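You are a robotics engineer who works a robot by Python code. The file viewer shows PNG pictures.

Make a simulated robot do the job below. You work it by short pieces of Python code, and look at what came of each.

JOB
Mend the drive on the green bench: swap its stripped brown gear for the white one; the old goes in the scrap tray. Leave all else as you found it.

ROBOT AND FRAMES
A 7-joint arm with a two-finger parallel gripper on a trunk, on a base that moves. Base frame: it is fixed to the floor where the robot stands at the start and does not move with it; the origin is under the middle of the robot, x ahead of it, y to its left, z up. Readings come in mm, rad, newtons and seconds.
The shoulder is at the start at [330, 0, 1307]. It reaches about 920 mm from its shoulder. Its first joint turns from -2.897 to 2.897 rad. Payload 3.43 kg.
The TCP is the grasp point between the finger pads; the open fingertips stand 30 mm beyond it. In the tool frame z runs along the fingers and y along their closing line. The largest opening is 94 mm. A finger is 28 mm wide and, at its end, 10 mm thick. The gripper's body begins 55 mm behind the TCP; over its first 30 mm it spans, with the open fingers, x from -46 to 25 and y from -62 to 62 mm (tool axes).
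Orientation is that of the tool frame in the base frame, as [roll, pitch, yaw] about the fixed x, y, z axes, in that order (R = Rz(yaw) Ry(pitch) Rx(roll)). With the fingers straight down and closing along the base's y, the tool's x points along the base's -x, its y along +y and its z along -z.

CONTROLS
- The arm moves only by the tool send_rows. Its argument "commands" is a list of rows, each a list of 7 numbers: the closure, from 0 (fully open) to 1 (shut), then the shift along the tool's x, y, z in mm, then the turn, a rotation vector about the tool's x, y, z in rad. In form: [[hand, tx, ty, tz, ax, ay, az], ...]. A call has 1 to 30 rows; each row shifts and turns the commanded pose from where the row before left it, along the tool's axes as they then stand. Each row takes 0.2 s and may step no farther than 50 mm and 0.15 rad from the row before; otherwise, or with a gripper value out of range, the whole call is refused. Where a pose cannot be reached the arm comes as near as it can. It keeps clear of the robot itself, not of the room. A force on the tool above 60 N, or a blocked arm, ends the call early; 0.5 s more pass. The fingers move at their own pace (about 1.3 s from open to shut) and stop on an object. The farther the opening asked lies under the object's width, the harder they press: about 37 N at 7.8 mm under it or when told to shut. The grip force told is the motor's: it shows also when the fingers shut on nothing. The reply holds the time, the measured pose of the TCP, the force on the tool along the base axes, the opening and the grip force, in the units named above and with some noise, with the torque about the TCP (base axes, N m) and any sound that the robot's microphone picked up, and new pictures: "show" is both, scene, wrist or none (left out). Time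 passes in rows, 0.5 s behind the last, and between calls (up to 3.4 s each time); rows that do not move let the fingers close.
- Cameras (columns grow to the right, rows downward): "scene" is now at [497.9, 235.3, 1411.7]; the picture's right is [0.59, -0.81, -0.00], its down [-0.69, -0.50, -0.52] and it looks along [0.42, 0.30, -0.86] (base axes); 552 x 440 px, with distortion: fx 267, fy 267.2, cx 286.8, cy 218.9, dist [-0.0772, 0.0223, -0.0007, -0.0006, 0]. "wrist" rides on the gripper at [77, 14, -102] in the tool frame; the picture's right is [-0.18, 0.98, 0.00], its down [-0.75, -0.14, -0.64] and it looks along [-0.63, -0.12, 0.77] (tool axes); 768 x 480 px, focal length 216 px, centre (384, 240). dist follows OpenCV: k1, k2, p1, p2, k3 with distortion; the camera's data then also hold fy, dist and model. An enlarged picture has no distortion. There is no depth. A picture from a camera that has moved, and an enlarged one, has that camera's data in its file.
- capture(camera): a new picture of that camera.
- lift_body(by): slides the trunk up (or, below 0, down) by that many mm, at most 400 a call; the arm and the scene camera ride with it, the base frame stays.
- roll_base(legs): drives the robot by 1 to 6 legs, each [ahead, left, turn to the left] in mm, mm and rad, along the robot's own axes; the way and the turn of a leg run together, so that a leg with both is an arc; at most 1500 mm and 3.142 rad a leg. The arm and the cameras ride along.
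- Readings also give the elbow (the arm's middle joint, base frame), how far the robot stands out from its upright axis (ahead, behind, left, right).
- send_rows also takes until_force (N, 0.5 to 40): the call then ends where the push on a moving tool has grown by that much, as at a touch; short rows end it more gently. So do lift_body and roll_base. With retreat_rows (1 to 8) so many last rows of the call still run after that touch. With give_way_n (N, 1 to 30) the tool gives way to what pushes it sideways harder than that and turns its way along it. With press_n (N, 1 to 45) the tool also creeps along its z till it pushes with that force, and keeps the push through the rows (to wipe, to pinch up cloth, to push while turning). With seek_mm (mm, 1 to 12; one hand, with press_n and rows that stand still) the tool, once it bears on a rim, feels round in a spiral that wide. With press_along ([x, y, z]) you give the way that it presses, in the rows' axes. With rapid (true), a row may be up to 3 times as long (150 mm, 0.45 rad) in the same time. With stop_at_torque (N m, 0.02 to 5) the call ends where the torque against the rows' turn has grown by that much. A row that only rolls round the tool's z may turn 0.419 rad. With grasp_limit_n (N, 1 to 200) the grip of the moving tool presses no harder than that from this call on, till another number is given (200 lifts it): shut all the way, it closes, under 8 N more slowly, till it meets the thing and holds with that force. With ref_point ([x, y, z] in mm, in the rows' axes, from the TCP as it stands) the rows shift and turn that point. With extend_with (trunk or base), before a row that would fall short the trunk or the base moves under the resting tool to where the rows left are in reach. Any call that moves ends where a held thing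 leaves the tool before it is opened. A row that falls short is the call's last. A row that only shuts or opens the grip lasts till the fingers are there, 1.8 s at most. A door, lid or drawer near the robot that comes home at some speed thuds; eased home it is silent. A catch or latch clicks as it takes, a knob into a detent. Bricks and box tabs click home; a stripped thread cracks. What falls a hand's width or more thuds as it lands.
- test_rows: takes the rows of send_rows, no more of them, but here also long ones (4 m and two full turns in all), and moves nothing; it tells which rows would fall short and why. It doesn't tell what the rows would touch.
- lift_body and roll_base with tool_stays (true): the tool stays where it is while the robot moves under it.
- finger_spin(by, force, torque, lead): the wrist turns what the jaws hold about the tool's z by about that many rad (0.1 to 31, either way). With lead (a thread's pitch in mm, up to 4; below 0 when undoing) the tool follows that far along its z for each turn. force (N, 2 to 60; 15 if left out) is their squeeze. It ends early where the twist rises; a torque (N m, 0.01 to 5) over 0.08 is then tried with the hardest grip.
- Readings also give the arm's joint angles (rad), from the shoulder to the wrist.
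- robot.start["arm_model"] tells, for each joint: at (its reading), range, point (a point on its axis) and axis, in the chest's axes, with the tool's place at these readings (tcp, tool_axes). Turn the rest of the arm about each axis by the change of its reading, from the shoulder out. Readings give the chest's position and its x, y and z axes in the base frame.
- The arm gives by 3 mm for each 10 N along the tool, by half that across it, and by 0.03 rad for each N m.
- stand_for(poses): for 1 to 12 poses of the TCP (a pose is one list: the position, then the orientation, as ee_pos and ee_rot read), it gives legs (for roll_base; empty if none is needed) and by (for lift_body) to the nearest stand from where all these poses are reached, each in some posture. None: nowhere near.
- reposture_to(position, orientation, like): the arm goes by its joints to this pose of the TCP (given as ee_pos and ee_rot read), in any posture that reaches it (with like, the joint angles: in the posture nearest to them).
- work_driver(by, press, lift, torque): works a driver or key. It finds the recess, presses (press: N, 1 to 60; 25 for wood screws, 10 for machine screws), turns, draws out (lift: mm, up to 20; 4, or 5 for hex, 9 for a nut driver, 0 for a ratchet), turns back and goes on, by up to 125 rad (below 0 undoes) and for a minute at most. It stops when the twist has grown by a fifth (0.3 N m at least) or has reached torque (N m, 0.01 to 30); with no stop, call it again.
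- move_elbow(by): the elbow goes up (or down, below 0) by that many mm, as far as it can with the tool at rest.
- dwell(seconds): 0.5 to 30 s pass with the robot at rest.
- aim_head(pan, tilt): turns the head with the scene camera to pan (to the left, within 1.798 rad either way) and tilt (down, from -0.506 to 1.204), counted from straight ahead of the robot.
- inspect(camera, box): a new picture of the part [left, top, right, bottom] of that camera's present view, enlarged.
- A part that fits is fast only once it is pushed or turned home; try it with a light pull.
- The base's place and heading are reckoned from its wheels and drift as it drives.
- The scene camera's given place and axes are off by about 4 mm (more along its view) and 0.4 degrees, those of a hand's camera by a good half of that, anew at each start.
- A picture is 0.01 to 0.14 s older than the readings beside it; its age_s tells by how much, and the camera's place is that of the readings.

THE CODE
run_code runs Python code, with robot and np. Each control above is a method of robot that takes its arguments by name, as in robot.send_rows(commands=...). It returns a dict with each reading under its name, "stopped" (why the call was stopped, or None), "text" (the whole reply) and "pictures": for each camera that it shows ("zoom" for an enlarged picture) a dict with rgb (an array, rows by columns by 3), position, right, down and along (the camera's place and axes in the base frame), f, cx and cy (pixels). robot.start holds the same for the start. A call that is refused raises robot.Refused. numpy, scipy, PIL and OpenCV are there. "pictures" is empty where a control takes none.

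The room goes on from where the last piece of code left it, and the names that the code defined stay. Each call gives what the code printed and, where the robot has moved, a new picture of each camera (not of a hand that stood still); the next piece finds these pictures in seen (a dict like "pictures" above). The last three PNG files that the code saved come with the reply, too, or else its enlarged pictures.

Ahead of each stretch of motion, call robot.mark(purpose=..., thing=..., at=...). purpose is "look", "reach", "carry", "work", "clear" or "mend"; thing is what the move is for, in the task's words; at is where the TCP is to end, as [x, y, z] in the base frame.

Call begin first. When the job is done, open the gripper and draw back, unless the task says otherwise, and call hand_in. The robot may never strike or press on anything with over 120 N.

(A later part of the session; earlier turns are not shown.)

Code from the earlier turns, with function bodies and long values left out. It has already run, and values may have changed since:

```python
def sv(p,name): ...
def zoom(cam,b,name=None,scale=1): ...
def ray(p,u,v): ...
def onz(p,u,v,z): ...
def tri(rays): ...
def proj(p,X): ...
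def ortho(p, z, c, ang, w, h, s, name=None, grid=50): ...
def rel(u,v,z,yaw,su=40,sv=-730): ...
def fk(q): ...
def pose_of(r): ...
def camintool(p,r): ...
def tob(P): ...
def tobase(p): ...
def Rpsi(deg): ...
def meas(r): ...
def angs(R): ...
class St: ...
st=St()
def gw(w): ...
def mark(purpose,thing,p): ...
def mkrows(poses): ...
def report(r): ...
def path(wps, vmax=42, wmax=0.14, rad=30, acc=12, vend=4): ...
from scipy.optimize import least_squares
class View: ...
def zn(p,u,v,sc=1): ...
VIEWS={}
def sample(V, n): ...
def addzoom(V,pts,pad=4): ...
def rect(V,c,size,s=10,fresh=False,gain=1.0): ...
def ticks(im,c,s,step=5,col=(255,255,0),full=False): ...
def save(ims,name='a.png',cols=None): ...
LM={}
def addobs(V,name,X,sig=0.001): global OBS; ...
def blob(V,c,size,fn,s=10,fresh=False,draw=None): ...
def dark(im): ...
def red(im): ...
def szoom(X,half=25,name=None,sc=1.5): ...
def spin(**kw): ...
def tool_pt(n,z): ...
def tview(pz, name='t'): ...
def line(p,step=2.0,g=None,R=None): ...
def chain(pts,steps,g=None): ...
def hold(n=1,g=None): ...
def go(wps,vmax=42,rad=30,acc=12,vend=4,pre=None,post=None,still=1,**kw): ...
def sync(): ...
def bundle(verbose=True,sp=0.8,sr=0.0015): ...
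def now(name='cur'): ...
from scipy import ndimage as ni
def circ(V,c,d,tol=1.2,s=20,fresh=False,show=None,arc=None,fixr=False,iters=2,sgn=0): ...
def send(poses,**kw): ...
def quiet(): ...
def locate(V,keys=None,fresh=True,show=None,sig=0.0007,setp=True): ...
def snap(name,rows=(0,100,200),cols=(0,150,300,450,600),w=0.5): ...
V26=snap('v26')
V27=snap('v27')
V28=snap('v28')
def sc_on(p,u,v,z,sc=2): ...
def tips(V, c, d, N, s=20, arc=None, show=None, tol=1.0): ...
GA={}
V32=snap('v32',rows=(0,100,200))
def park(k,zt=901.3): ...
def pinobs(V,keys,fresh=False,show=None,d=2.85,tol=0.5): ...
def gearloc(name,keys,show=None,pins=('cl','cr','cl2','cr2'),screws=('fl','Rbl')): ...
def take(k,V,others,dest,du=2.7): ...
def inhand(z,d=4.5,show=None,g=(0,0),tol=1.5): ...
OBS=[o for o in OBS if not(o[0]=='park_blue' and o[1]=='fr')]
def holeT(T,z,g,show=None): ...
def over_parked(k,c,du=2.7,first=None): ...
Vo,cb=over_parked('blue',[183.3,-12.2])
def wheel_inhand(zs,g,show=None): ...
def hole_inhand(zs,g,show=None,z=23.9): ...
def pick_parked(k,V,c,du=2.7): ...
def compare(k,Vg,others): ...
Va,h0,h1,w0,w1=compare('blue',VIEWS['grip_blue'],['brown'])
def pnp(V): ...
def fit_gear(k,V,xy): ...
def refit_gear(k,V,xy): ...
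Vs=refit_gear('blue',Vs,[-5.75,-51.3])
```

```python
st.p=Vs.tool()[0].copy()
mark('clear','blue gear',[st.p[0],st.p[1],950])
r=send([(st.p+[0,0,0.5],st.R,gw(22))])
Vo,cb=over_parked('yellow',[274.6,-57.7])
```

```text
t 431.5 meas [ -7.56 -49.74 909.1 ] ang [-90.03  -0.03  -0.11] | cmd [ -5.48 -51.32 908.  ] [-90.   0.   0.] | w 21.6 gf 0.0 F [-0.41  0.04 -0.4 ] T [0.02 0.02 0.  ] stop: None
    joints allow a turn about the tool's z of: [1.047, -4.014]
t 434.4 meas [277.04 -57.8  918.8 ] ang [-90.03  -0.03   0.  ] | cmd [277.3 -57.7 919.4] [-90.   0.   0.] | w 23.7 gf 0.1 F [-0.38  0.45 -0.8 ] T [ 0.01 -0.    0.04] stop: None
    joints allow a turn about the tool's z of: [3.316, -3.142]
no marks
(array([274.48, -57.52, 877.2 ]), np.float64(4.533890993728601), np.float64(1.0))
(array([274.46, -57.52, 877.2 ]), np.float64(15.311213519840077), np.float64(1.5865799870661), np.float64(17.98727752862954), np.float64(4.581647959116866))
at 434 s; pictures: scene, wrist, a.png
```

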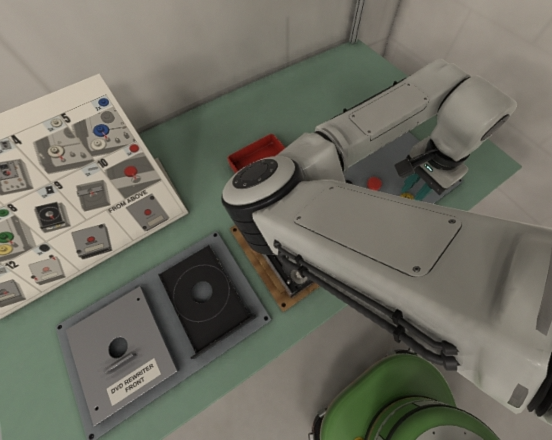

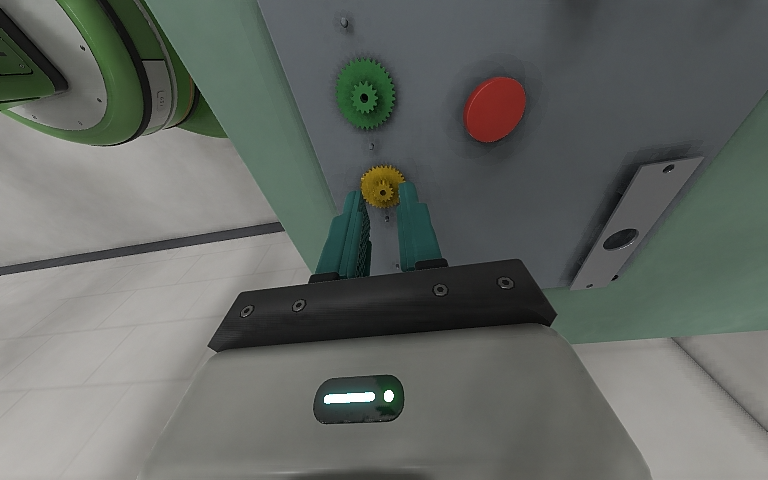

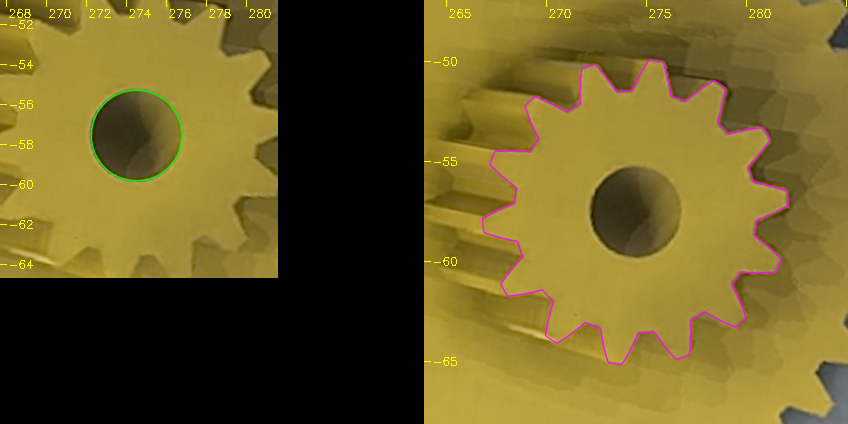

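```python
def pick_parked(k,V,c,du=2.7):
    st.p=V.tool()[0].copy()
    tg=np.array([c[0]-0.2+du,c[1],902.1])
    r=send(chain([tg+[0,0,5],tg],[4,1.3]),until_force=3)
    if r['stopped']: r=send([(st.p+[0,0,0.8],st.R,st.g)])
    r=send(hold(1,1.0),grasp_limit_n=25)
    assert 11.5<r['width']<14.5
    tg=LM['p_'+k]+[du,0,0]; tg[2]=GA[k][2]+24+10.3+4.5
    mark('carry',k+' gear',[tg[0],tg[1],GA[k][2]+24])
    r=go([(st.p+[0,0,58],st.R),([tg[0],tg[1],964],-90),(tg,)],rad=20,still=2,vend=2)
    assert 11.5<r['width']<14.5
pick_parked('yellow',Vo,cb)
Va,h0,h1,w0,w1=compare('yellow',VIEWS['grip_yellow'],['brown','blue'])
def target(k,h,w):
    f=35.55/w[1]; z=-102+(23.9+102)*f
    hv=-77.19+(0.5*(h[0][1]+w[0][1]-0.25)+77.19)*f; hu=-14.99+(0.5*(h[0][0]+w[0][0])+14.99)*f
    ax=0.5*(LM['p_'+k]+LM['g_'+k]); t=np.array([ax[0]-hv,ax[1]+hu]); print('depth',z,'offset',hv,-hu,'target',t); return t
target('yellow',h0,w0); txy=target('yellow',h1,w1)
```

```text
t 436.3 meas [276.76 -57.39 903.1 ] ang [-90.03  -0.03  -0.11] | cmd [276.96 -57.52 902.1 ] [-90.   0.   0.] | w 23.7 gf 0.1 F [-0.35  0.22  0.  ] T [ 0.    0.03 -0.01] stop: None
    joints allow a turn about the tool's z of: [3.316, -3.316]
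t 438.1 meas [275.94 -57.32 901.4 ] ang [-90.03  -0.03  -0.11] | cmd [276.96 -57.52 902.1 ] [-90.   0.   0.] | w 12.7 gf 21.7 F [-0.16  0.16  0.1 ] T [ 0.02 -0.01 -0.01] stop: None
    mean force: [0.23, 0.07, 0.07] / joints allow a turn about the tool's z of: [3.316, -3.316]
t 441.0 meas [ 18.18 -60.69 924.2 ] ang [-90.03  -0.03  -0.11] | cmd [ 17.17 -60.58 925.34] [-90.   0.   0.] | w 12.7 gf 21.2 F [ 0.85  0.02 -0.7 ] T [-0.   -0.06 -0.04] stop: None
    mean force: [0.06, 0.03, -0.14] / joints allow a turn about the tool's z of: [1.047, -3.84]
at removal: hole (array([ -0.01,  -2.81, -23.9 ]), np.float64(4.503904355851008), np.float64(1.0)) wheel (array([ 0. , -2.6]), np.float64(35.338080575350865), np.float64(3.5203963096675848)) grip [ 17.33 -60.78 910.53]
now: hole (array([ -0.13,  -3.02, -23.9 ]), np.float64(4.501928790183849), np.float64(0.9166666666666666)) wheel (array([-0.09, -2.79]), np.float64(35.274397755614686), np.float64(3.6776419247970806))
skip Rbl (array([150.55, 168.07, 867.54]), np.float64(9.554330622998569), np.float64(0.65))
above_yellow ['g_brown', 'g_blue'] true [ 17.75 -61.34 925.04] true-cmd [ 0.59 -0.76 -0.3 ] dr [ 0.   -0.   -0.01] res [ 0.5 -0.4 -3.7  4.6]
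above_yellow ['g_brown', 'g_blue', 'cl', 'cr', 'cl2', 'cr2'] true [ 18.18 -61.45 925.05] true-cmd [ 1.02 -0.86 -0.29] dr [ 0.01 -0.   -0.02] res [ 0.4 -5.7 -3.4  0.1  0.   0.3 -0.1  0.1  0.   0.2  0.1 -0.3]
depth 24.655011453053746 offset -2.3870291666628702 -0.08714768483776147 target [ 16.81 -60.57]
depth 24.883668744921053 offset -2.453894924310788 -0.006893919019193007 target [ 16.87 -60.65]
at 441 s; pictures: scene, wrist, a.png
```

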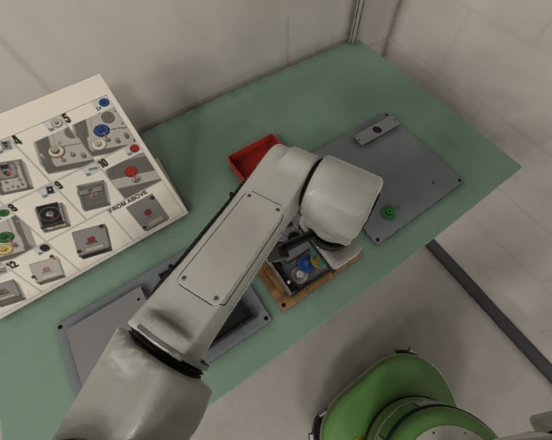

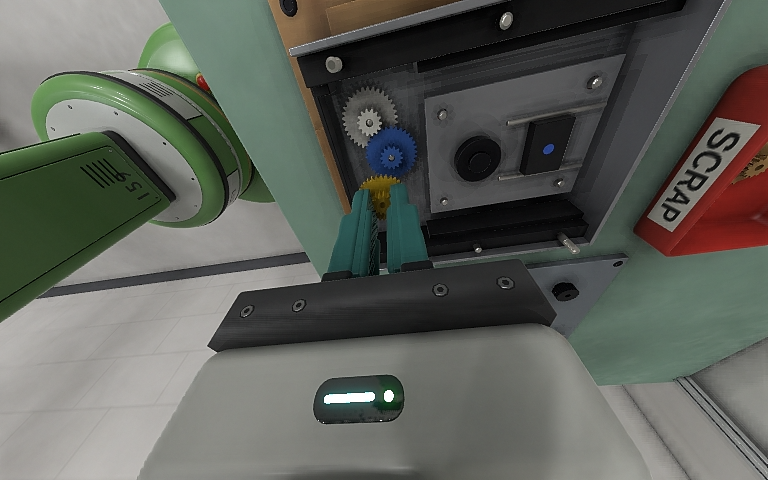

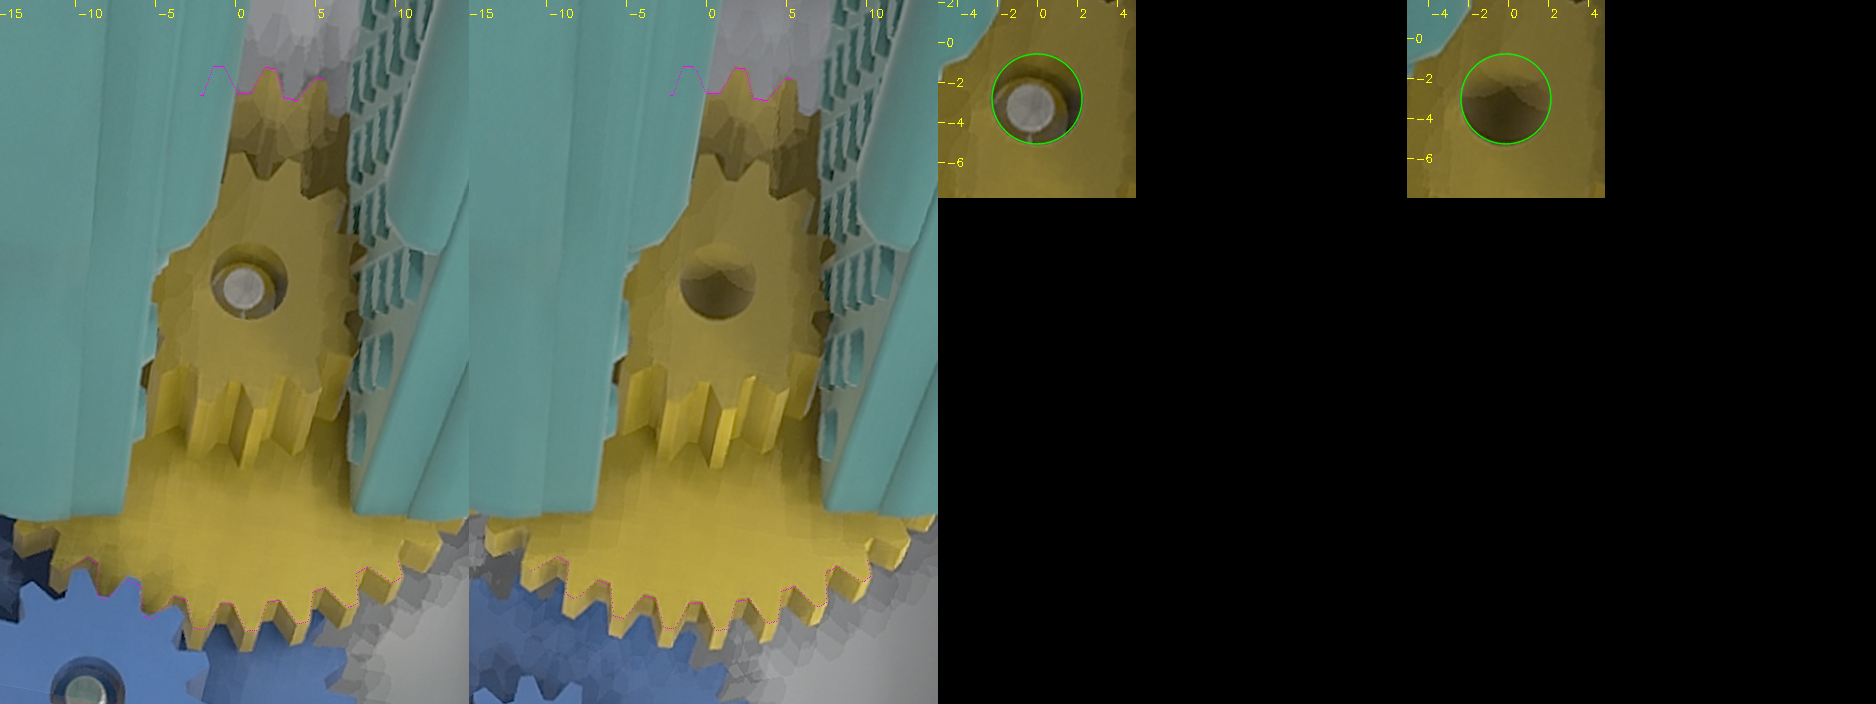

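```python
for k in ('brown','blue'): print(k,tips(Va,GA[k],15.2,14,tol=0.6))
def fit_gear(k,V,xy,dz=0.0):
    st.p=V.tool()[0].copy(); zs=GA[k][2]+24+dz
    mark('carry',k+' gear',[*xy,zs])
    r=send(chain([[*xy,zs+12.2],[*xy,zs+6],[*xy,zs-3]],[1.2,0.8,1.3]),until_force=7)
    V=gearloc('seat_'+k,[],screws=('fl','Rbl','Lfr','bl')); print('seat z wanted',zs)
    pz=zoom('wrist',[322,160,446,238]); dr=[]; hole_inhand([pz],(0,-2.7),dr); save(dr); save(pz['rgb'],'z1.png')
    return V
Vs=fit_gear('yellow',Va,[17.05,-60.55],0.3)
```

```text
brown (array([-30.57, -61.04, 879.36]), np.float64(15.215784864559382), np.float64(1.573611959052951), np.float64(14.209263613056612), np.float64(7.732810955703941))
blue (array([ -8.25, -51.03, 882.88]), np.float64(15.262130228560515), np.float64(1.564355823528906), np.float64(16.474043705583412), np.float64(4.955166250119326))
t 445.3 meas [ 17.01 -59.76 910.8 ] ang [-90.03  -0.03  -0.11] | cmd [ 17.05 -60.55 910.8 ] [-90.   0.   0.] | w 12.7 gf 21.2 F [ 0.09 -0.35  1.  ] T [-0.02 -0.    0.  ] stop: stopped in row 18: the force on the tool changed by as much as was asked; the commanded pose now lies on the row's line, as far along as the tool got
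    joints allow a turn about the tool's z of: [1.047, -4.014] / stopped in row 18: the force on the tool changed by as much as was asked; the commanded pose now lies on the row's line, as far along as the tool got
seat_yellow ['Rbl'] true [ 16.69 -59.71 910.93] true-cmd [-0.36  0.84  0.13] dr [ 0.   -0.    0.01] res [ 0.1 -0. ]
seat_yellow ['Rbl', 'cl', 'cr', 'cl2', 'cr2'] true [ 17.02 -60.32 911.19] true-cmd [-0.03  0.23  0.39] dr [-0.01 -0.    0.15] res [ 0.2 -0.3 -0.  -0.1 -0.   0.4 -0.1 -0.1  0.1  0.1]
seat z wanted 910.8417093416963
at 445 s; pictures: scene, wrist, a.png, z1.png
```

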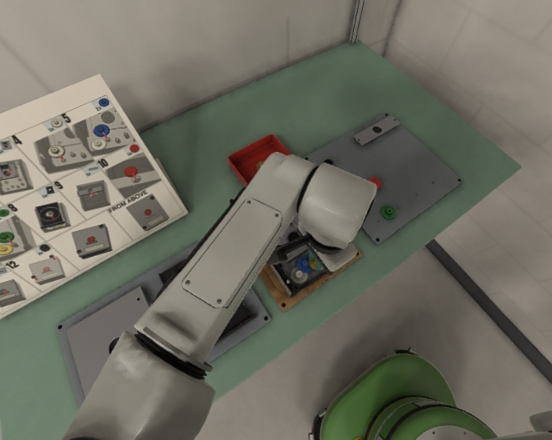

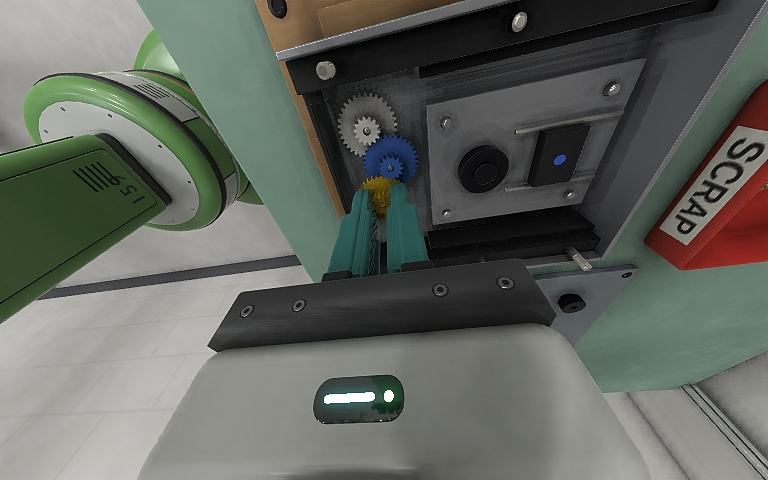

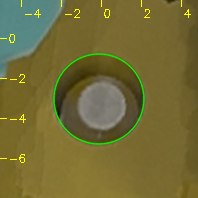

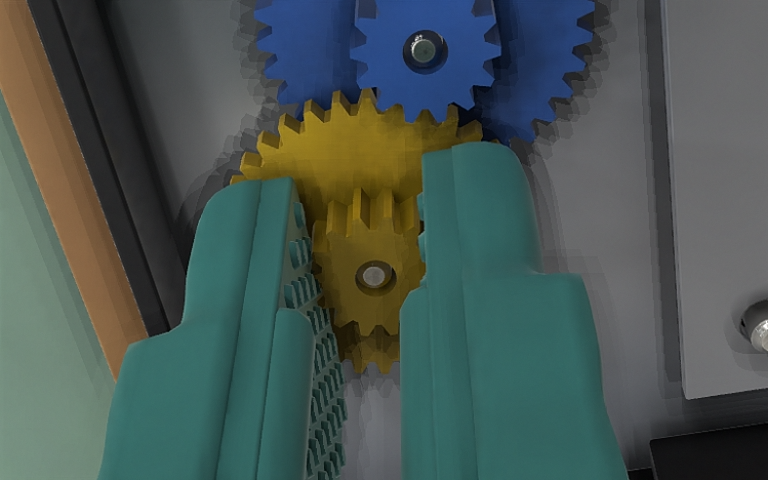

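```python
st.p=Vs.tool()[0].copy()
mark('clear','yellow gear',[st.p[0],st.p[1],950])
r=send([(st.p+[0,0,0.5],st.R,gw(22))])
Vy=VIEWS['over_yellow']; gg=Vy.onz([(364-384)/215.8,(98-240)/215.8],878); print(gg)
Vo,cb=over_parked('green',gg[:2])
assert np.linalg.norm(cb[:2]-gg[:2])<2.5
pick_parked('green',Vo,cb)
Va,h0,h1,w0,w1=compare('green',V32,[])
target('green',h0,w0); txy=target('green',h1,w1)
```

```text
t 446.3 meas [ 16.83 -59.38 911.1 ] ang [-90.03  -0.03  -0.11] | cmd [ 17.02 -60.32 911.69] [-90.   0.   0.] | w 21.6 gf 0.1 F [ 0.95 -0.01  0.3 ] T [-0.01  0.03 -0.01] stop: None
    joints allow a turn about the tool's z of: [1.047, -4.014]
[214.65 -57.05 878.  ]
t 448.8 meas [218.08 -56.48 918.8 ] ang [-90.03  -0.03   0.  ] | cmd [217.35 -57.05 919.4 ] [-90.   0.   0.] | w 23.4 gf 0.0 F [-0.72  0.67 -0.4 ] T [-0.01  0.    0.05] stop: None
    joints allow a turn about the tool's z of: [3.316, -3.316]
over_green ['Rfl'] true [216.51 -56.88 919.08] true-cmd [-0.84  0.17 -0.32] dr [-0.  0. -0.] res [-0.  -0.1]
(array([215.34, -57.02, 877.2 ]), np.float64(4.538102534851587), np.float64(1.0))
(array([215.31, -57.01, 877.2 ]), np.float64(15.314980608897987), np.float64(1.5851972623356811), np.float64(16.3228633420017), np.float64(3.4317646064421283))
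t 450.7 meas [218.69 -55.63 903.5 ] ang [-90.03  -0.03   0.  ] | cmd [217.81 -57.01 902.1 ] [-90.   0.   0.] | w 23.4 gf 0.2 F [0.77 0.69 0.1 ] T [ 0.03 -0.02  0.01] stop: None
    joints allow a turn about the tool's z of: [3.316, -3.316]
t 451.8 meas [218.69 -55.32 903.  ] ang [-90.09  -0.21  -0.06] | cmd [217.81 -57.01 902.1 ] [-90.   0.   0.] | w 12.5 gf 22.5 F [-0.32 -0.31  1.2 ] T [-0.01 -0.02  0.01] stop: None
    mean force: [-0.3, -0.05, 0.35] / joints allow a turn about the tool's z of: [3.316, -3.316]
t 454.3 meas [ 38.8  -49.27 928.6 ] ang [-90.09  -0.09  -0.06] | cmd [ 39.73 -50.98 928.99] [-90.   0.   0.] | w 12.5 gf 22.3 F [1.11 0.78 0.3 ] T [ 0.02 -0.04 -0.03] stop: None
    mean force: [-0.04, -0.01, -0.11] / joints allow a turn about the tool's z of: [1.396, -3.84]
at removal: hole (array([ -0.  ,  -2.55, -23.9 ]), np.float64(4.500043644791483), np.float64(0.8583333333333333)) wheel (array([ 0.04, -2.28]), np.float64(35.6299367385209), np.float64(3.3879463864028034)) grip [ 40.31 -51.03 913.71]
now: hole (array([ -0.15,  -3.87, -23.9 ]), np.float64(4.4970631821909555), np.float64(0.875)) wheel (array([-0.12, -3.6 ]), np.float64(35.31144612983161), np.float64(3.250478889849454))
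skip Rbl (array([150.81, 167.33, 867.54]), np.float64(9.473332885369825), np.float64(0.7))
no marks
above_green ['cl', 'cr', 'cl2', 'cr2'] true [ 40.14 -50.48 929.05] true-cmd [0.41 0.5  0.06] dr [0.   0.01 0.11] res [-0.3  2.3  0.1 -0.   0.4 -0.2 -0.3 -0.7]
depth 23.617539903210087 offset -2.7096915145385623 0.01323525891434052 target [ 39.73 -51.05]
depth 24.750543819241287 offset -3.3632461653007795 0.03788095008945902 target [ 40.39 -51.08]
at 454 s; pictures: scene, wrist, a.png
```

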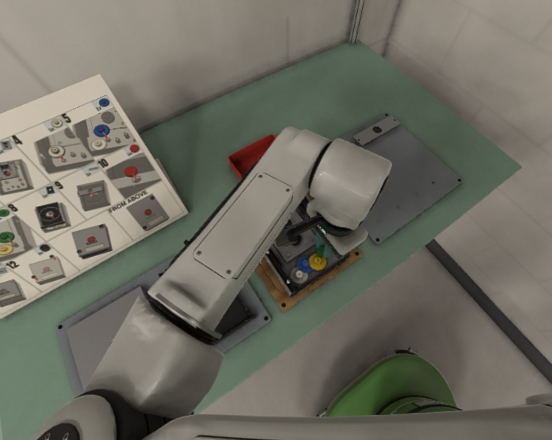

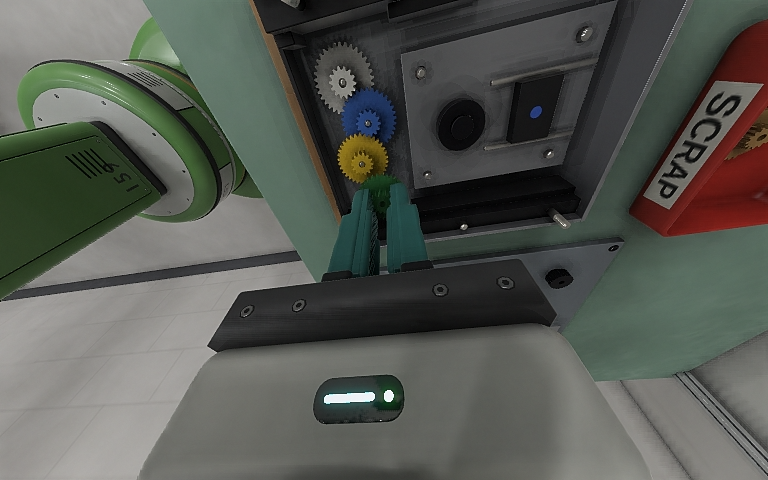

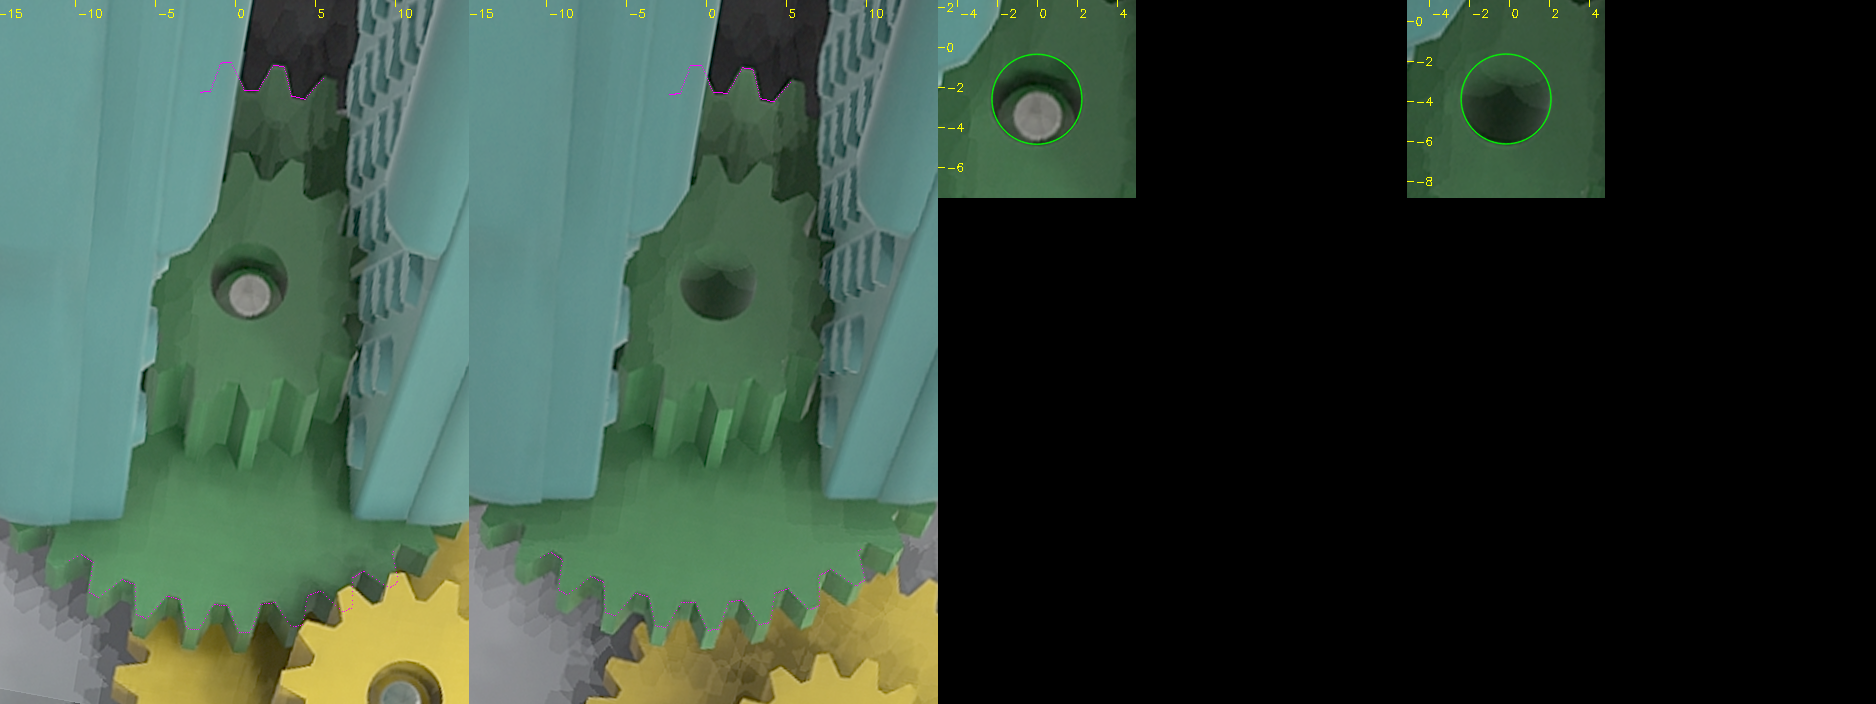

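```python
Vs=fit_gear('green',Va,[40.5,-51.05],0.6)
```

```text
t 458.4 meas [ 39.61 -50.92 915.1 ] ang [-90.09  -0.21  -0.06] | cmd [ 40.5  -51.05 915.1 ] [-90.   0.   0.] | w 12.5 gf 22.6 F [ 0.06 -0.76  1.2 ] T [-0.05  0.02  0.02] stop: stopped in row 17: the force on the tool changed by as much as was asked; the commanded pose now lies on the row's line, as far along as the tool got
    joints allow a turn about the tool's z of: [1.396, -3.84] / stopped in row 17: the force on the tool changed by as much as was asked; the commanded pose now lies on the row's line, as far along as the tool got
skip Rbl (array([151.4 , 166.59, 867.54]), np.float64(9.509396336257447), np.float64(0.625))
no marks
seat_green ['cl', 'cr', 'cl2', 'cr2'] true [ 40.21 -50.81 915.07] true-cmd [-0.29  0.24 -0.03] dr [ 0.02 -0.    0.04] res [-1.8  0.1  0.  -0.3  0.1  0.9  1.7 -1.8]
seat z wanted 914.7882931420877
at 458 s; pictures: scene, wrist, a.png, z1.png
```

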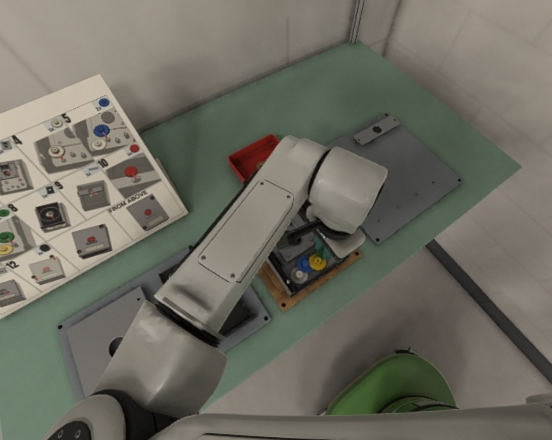

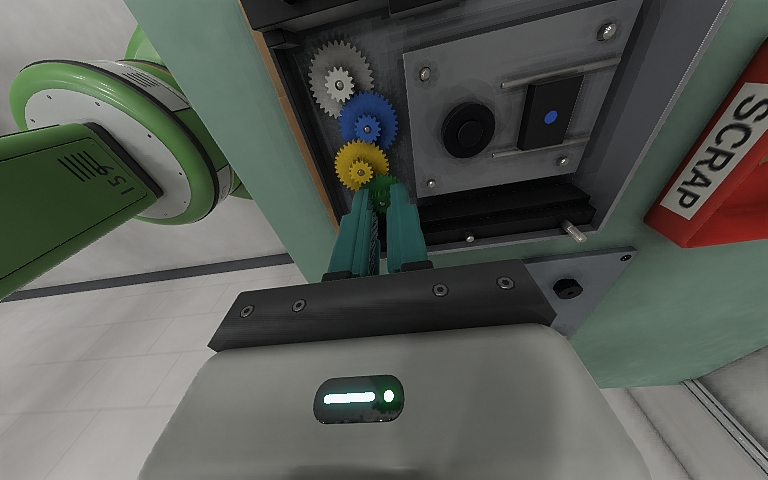

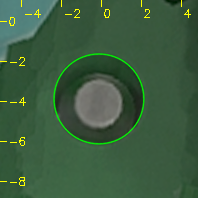

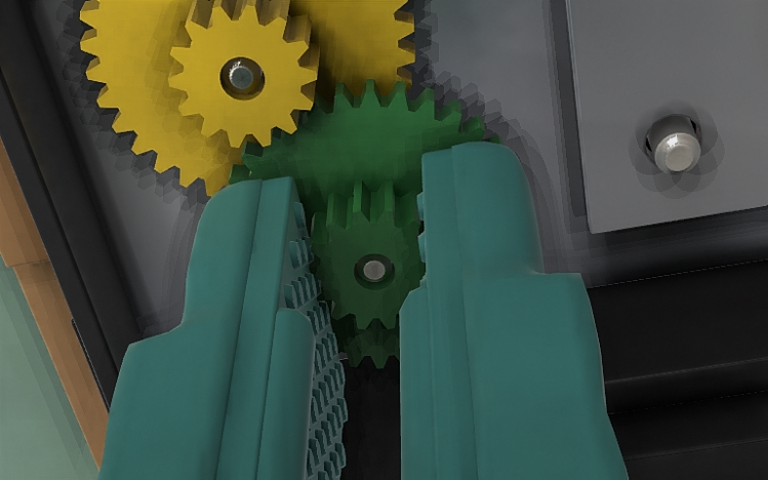

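```python
st.p=Vs.tool()[0].copy()
mark('clear','green gear',[st.p[0],st.p[1],955])
r=send([(st.p+[0,0,0.5],st.R,gw(22))])
TRP=V28.tool()[0].copy(); print(TRP,V26.tool()[0])
mark('reach','disc tray',TRP)
r=go([([st.p[0],st.p[1],966],),([TRP[0],TRP[1],966],-89.85,gw(15)),(TRP+[0,0,22],)],rad=20,still=1,vend=2)
V40=snap('v40'); locate(V40,['Lfr','Lbr','fl','bl'])
sz7=szoom([0,-50,880],37,'z0.png',2)
c=[TRP[0],TRP[1]+70,TRP[2]-32]
save([ticks(rect(V,c,(170,200),4.5,gain=1.8),c,4.5,10) for V in (V40,V28)])
```

```text
t 459.2 meas [ 38.19 -51.07 916.9 ] ang [-90.09  -0.21  -0.06] | cmd [ 40.21 -50.81 915.57] [-90.   0.   0.] | w 21.5 gf 0.0 F [-0.38 -0.19  0.  ] T [ 0.02  0.02 -0.01] stop: None
    joints allow a turn about the tool's z of: [1.396, -3.84]
[-207.43  -79.38  908.44] [  2.35 -92.33 924.46]
t 462.1 meas [-206.68  -79.38  928.3 ] ang [-90.15  -0.09   0.  ] | cmd [-207.43  -79.38  930.44] [-89.85   0.     0.  ] | w 14.9 gf 0.0 F [ 1.01 -0.14 -0.5 ] T [-0.02 -0.03  0.  ] stop: None
    joints allow a turn about the tool's z of: [1.571, -4.712]
v40 ['Lfr', 'Lbr', 'bl'] true [-206.83  -79.77  928.89] true-cmd [ 0.6  -0.4  -1.56] dr [-0.05  0.01  0.03] res [ 0.1  0.5  0.1 -0.1 -0.2 -0.4]
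at 462 s; pictures: scene, wrist, z0.png, a.png
```

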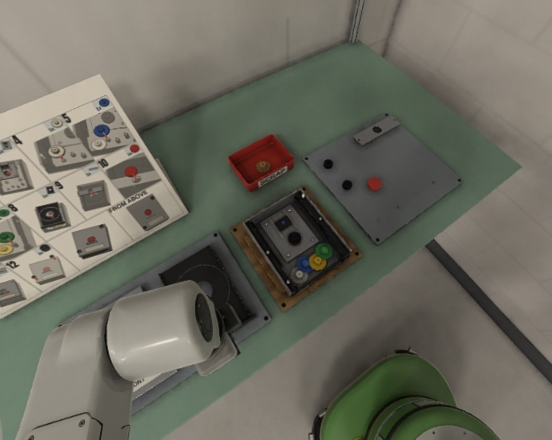

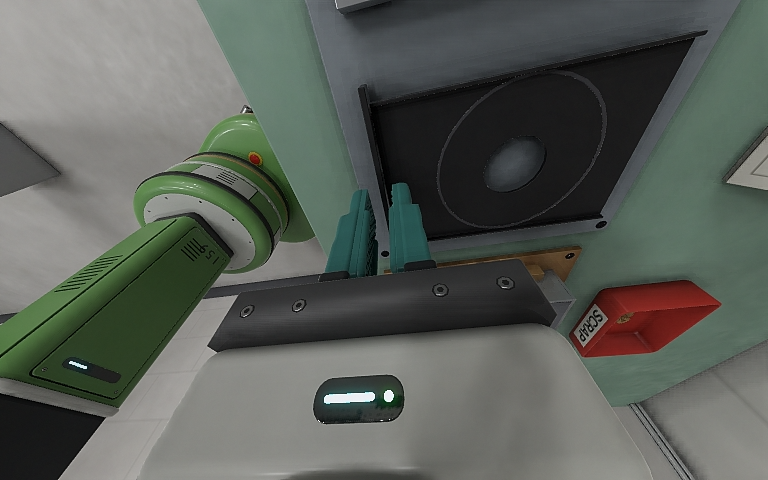

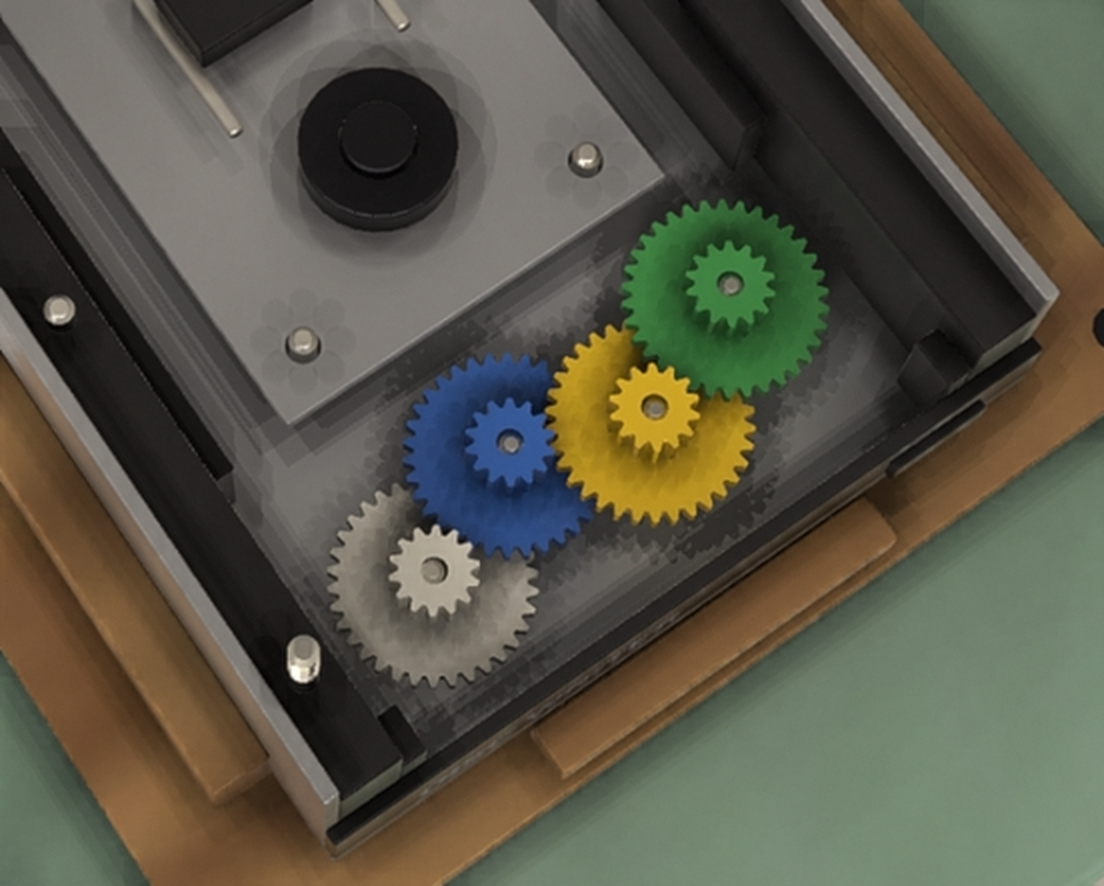

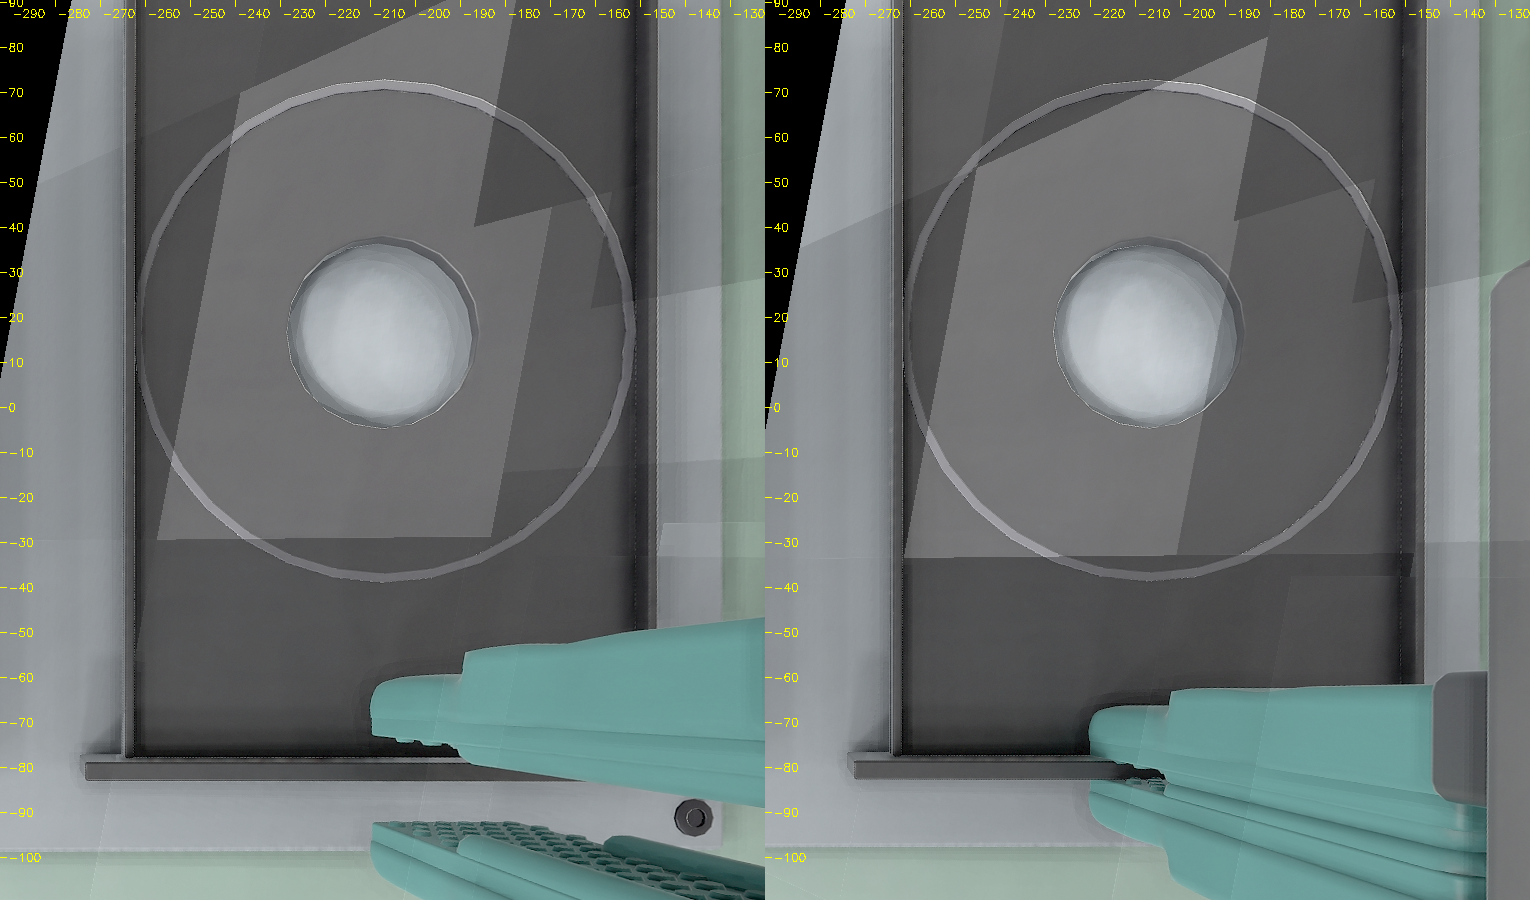

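```python
st.p=V40.tool()[0].copy()
tg=np.array([TRP[0]-0.1,TRP[1]-0.2,TRP[2]+0.5])
r=send(chain([tg+[0,0,5],tg],[4,1.3]),until_force=3)
if r['stopped']: r=send([(st.p+[0,0,0.8],st.R,st.g)])
r=send(hold(1,1.0),grasp_limit_n=200)
assert 2.3<r['width']<3.6
TRG=V26.tool()[0].copy()
mark('carry','disc tray',TRG)
r=go([(st.p+[0,0,66],),([TRG[0],TRG[1]-1.5,978],),([TRG[0],TRG[1]-1.5,947],)],rad=18,vmax=34,still=2,vend=2)
V41=snap('v41'); locate(V41,['fl','Rbl','Lfr','bl'])
def tray_inhand(zs,show=None):
    T=tview(zs); h=circ(T,[-96.3,-0.5,-32],42,tol=1.6,s=10,show=show,arc=(-100,80)); g=circ(T,[-96.3,-0.3,-32],110.2,tol=1.2,s=6,arc=(0,360)); return h,g
dr=[]
for V in (V26,V27,V28,V41): print(V.name,*tray_inhand(V.z,dr),V.tool()[0],angs(V.tool()[1]))
save(dr,'b.png')
ims=[]
for V in (V27,V41):
    T=tview(V.z)
    for c in ([-172,-56,-32],[-2,-60,-26],[-172,56,-32]): ims.append(ticks(rect(T,c,24,14,gain=2),c,14,2))
save(ims,cols=3)
```

```text
t 464.0 meas [-208.04  -79.66  911.5 ] ang [-90.03  -0.09   0.  ] | cmd [-207.53  -79.58  908.94] [-89.85   0.     0.  ] | w 14.9 gf 0.1 F [ 0.09 -0.35  0.4 ] T [-0.05  0.01 -0.02] stop: None
    joints allow a turn about the tool's z of: [1.571, -4.887]
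t 464.7 meas [-208.2  -79.5  911.1] ang [-90.03  -0.09   0.  ] | cmd [-207.53  -79.58  908.94] [-89.85   0.     0.  ] | w 2.9 gf 36.8 F [-1.14 -0.24  0.  ] T [-0.04 -0.02  0.01] stop: None
    mean force: [-0.03, 0.17, 0.15] / joints allow a turn about the tool's z of: [1.571, -4.887]
t 467.6 meas [  1.81 -93.88 949.2 ] ang [-90.03  -0.21   0.  ] | cmd [  2.35 -93.83 947.  ] [-89.85   0.     0.  ] | w 2.6 gf 36.4 F [ 1.14  0.56 -0.8 ] T [-0.07  0.02 -0.02] stop: None
    mean force: [0.14, -0.36, -0.92] / joints allow a turn about the tool's z of: [0.698, -3.84]
v41 ['fl', 'Rbl'] true [  1.46 -94.17 948.51] true-cmd [-0.89 -0.34  1.51] dr [ 0.    0.   -0.05] res [ 0.  -0.1 -0.1  0.2]
v26 (array([-95.7 ,  -0.31, -32.  ]), np.float64(41.97199626244466), np.float64(0.7555555555555555)) (array([-96.32,   0.36, -32.  ]), np.float64(110.8364033217779), np.float64(0.8555555555555555)) [  2.35 -92.33 924.46] [-90.12   0.1   -0.03]
v27 (array([-95.09,  -0.68, -32.  ]), np.float64(40.75660250837107), np.float64(0.6666666666666666)) (array([-96.16,   0.37, -32.  ]), np.float64(110.62304760501851), np.float64(0.8722222222222222)) [  2.24 -91.68 965.66] [-90.1   -0.01   0.01]
v28 (array([-95.74,  -0.15, -32.  ]), np.float64(41.993835438175864), np.float64(0.8666666666666667)) (array([-96.37,   0.5 , -32.  ]), np.float64(110.94173986640831), np.float64(0.8833333333333333)) [-207.43  -79.38  908.44] [-90.11   0.13  -0.04]
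v41 (array([-94.93,   0.1 , -32.  ]), np.float64(41.547301689880406), np.float64(0.8)) (array([-95.46,   0.73, -32.  ]), np.float64(109.65369437527522), np.float64(0.9055555555555556)) [  1.46 -94.17 948.51] [-90.08  -0.2    0.  ]
at 468 s; pictures: scene, wrist, a.png
```

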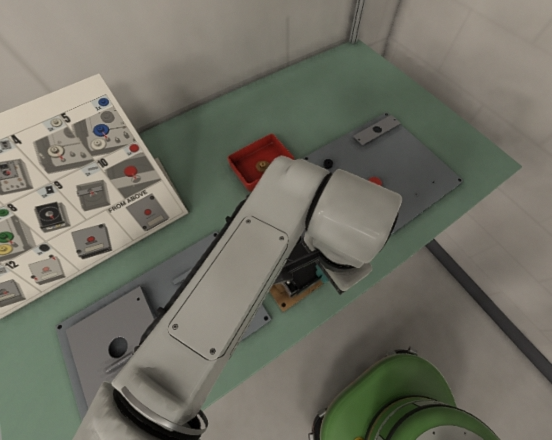

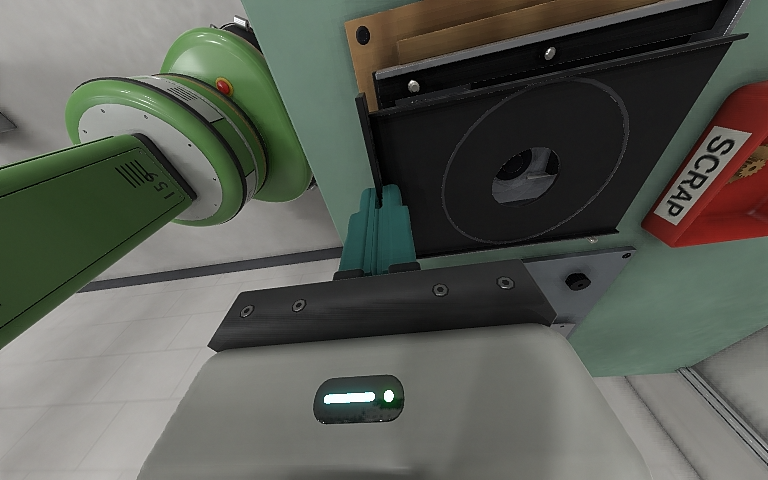

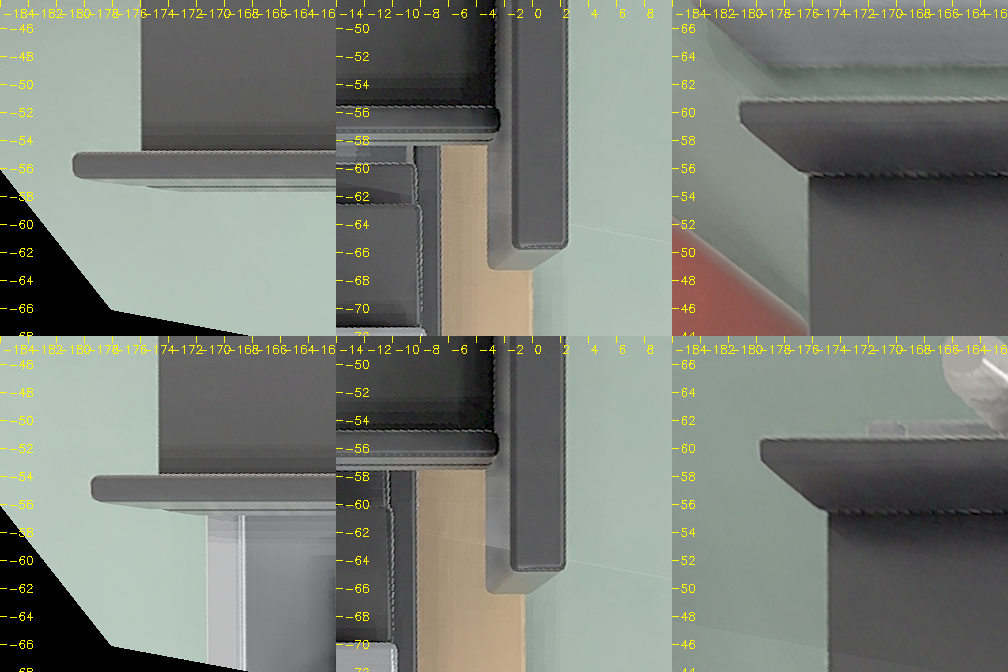

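```python
st.p=V41.tool()[0].copy()
xy=[1.3,-93.7]
r=send(chain([[*xy,944],[*xy,929],[*xy,922.5]],[2,1.5,1.2]),until_force=4)
V42=snap('v42'); locate(V42,['fl','Rbl','Lfr','bl'])
print(*tray_inhand(V42.z))
c=[2.4,0,892.5]
save([ticks(rect(V,c,(170,200),4.5,gain=2),c,4.5,10) for V in (V42,V26)])
```

```text
t 471.7 meas [  1.86 -92.2  926.1 ] ang [-90.2   -0.15   0.06] | cmd [  1.3 -93.7 926.1] [-89.85   0.     0.  ] | w 2.6 gf 36.6 F [-1.24 -0.21  1.5 ] T [ 0.04 -0.    0.03] stop: stopped in row 18: the force on the tool changed by as much as was asked; the commanded pose now lies on the row's line, as far along as the tool got
    joints allow a turn about the tool's z of: [0.873, -4.014] / stopped in row 18: the force on the tool changed by as much as was asked; the commanded pose now lies on the row's line, as far along as the tool got
v42 ['fl', 'Rbl'] true [  0.89 -92.25 926.49] true-cmd [-0.41  1.45  0.39] dr [ 0.01 -0.    0.09] res [-0.1  0.1  0.2 -0.2]
(array([-95.08,   0.28, -32.  ]), np.float64(41.600817608492065), np.float64(0.7222222222222222)) (array([-95.77,   0.93, -32.  ]), np.float64(110.05524846057176), np.float64(0.8611111111111112))
at 472 s; pictures: scene, wrist, a.png
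```

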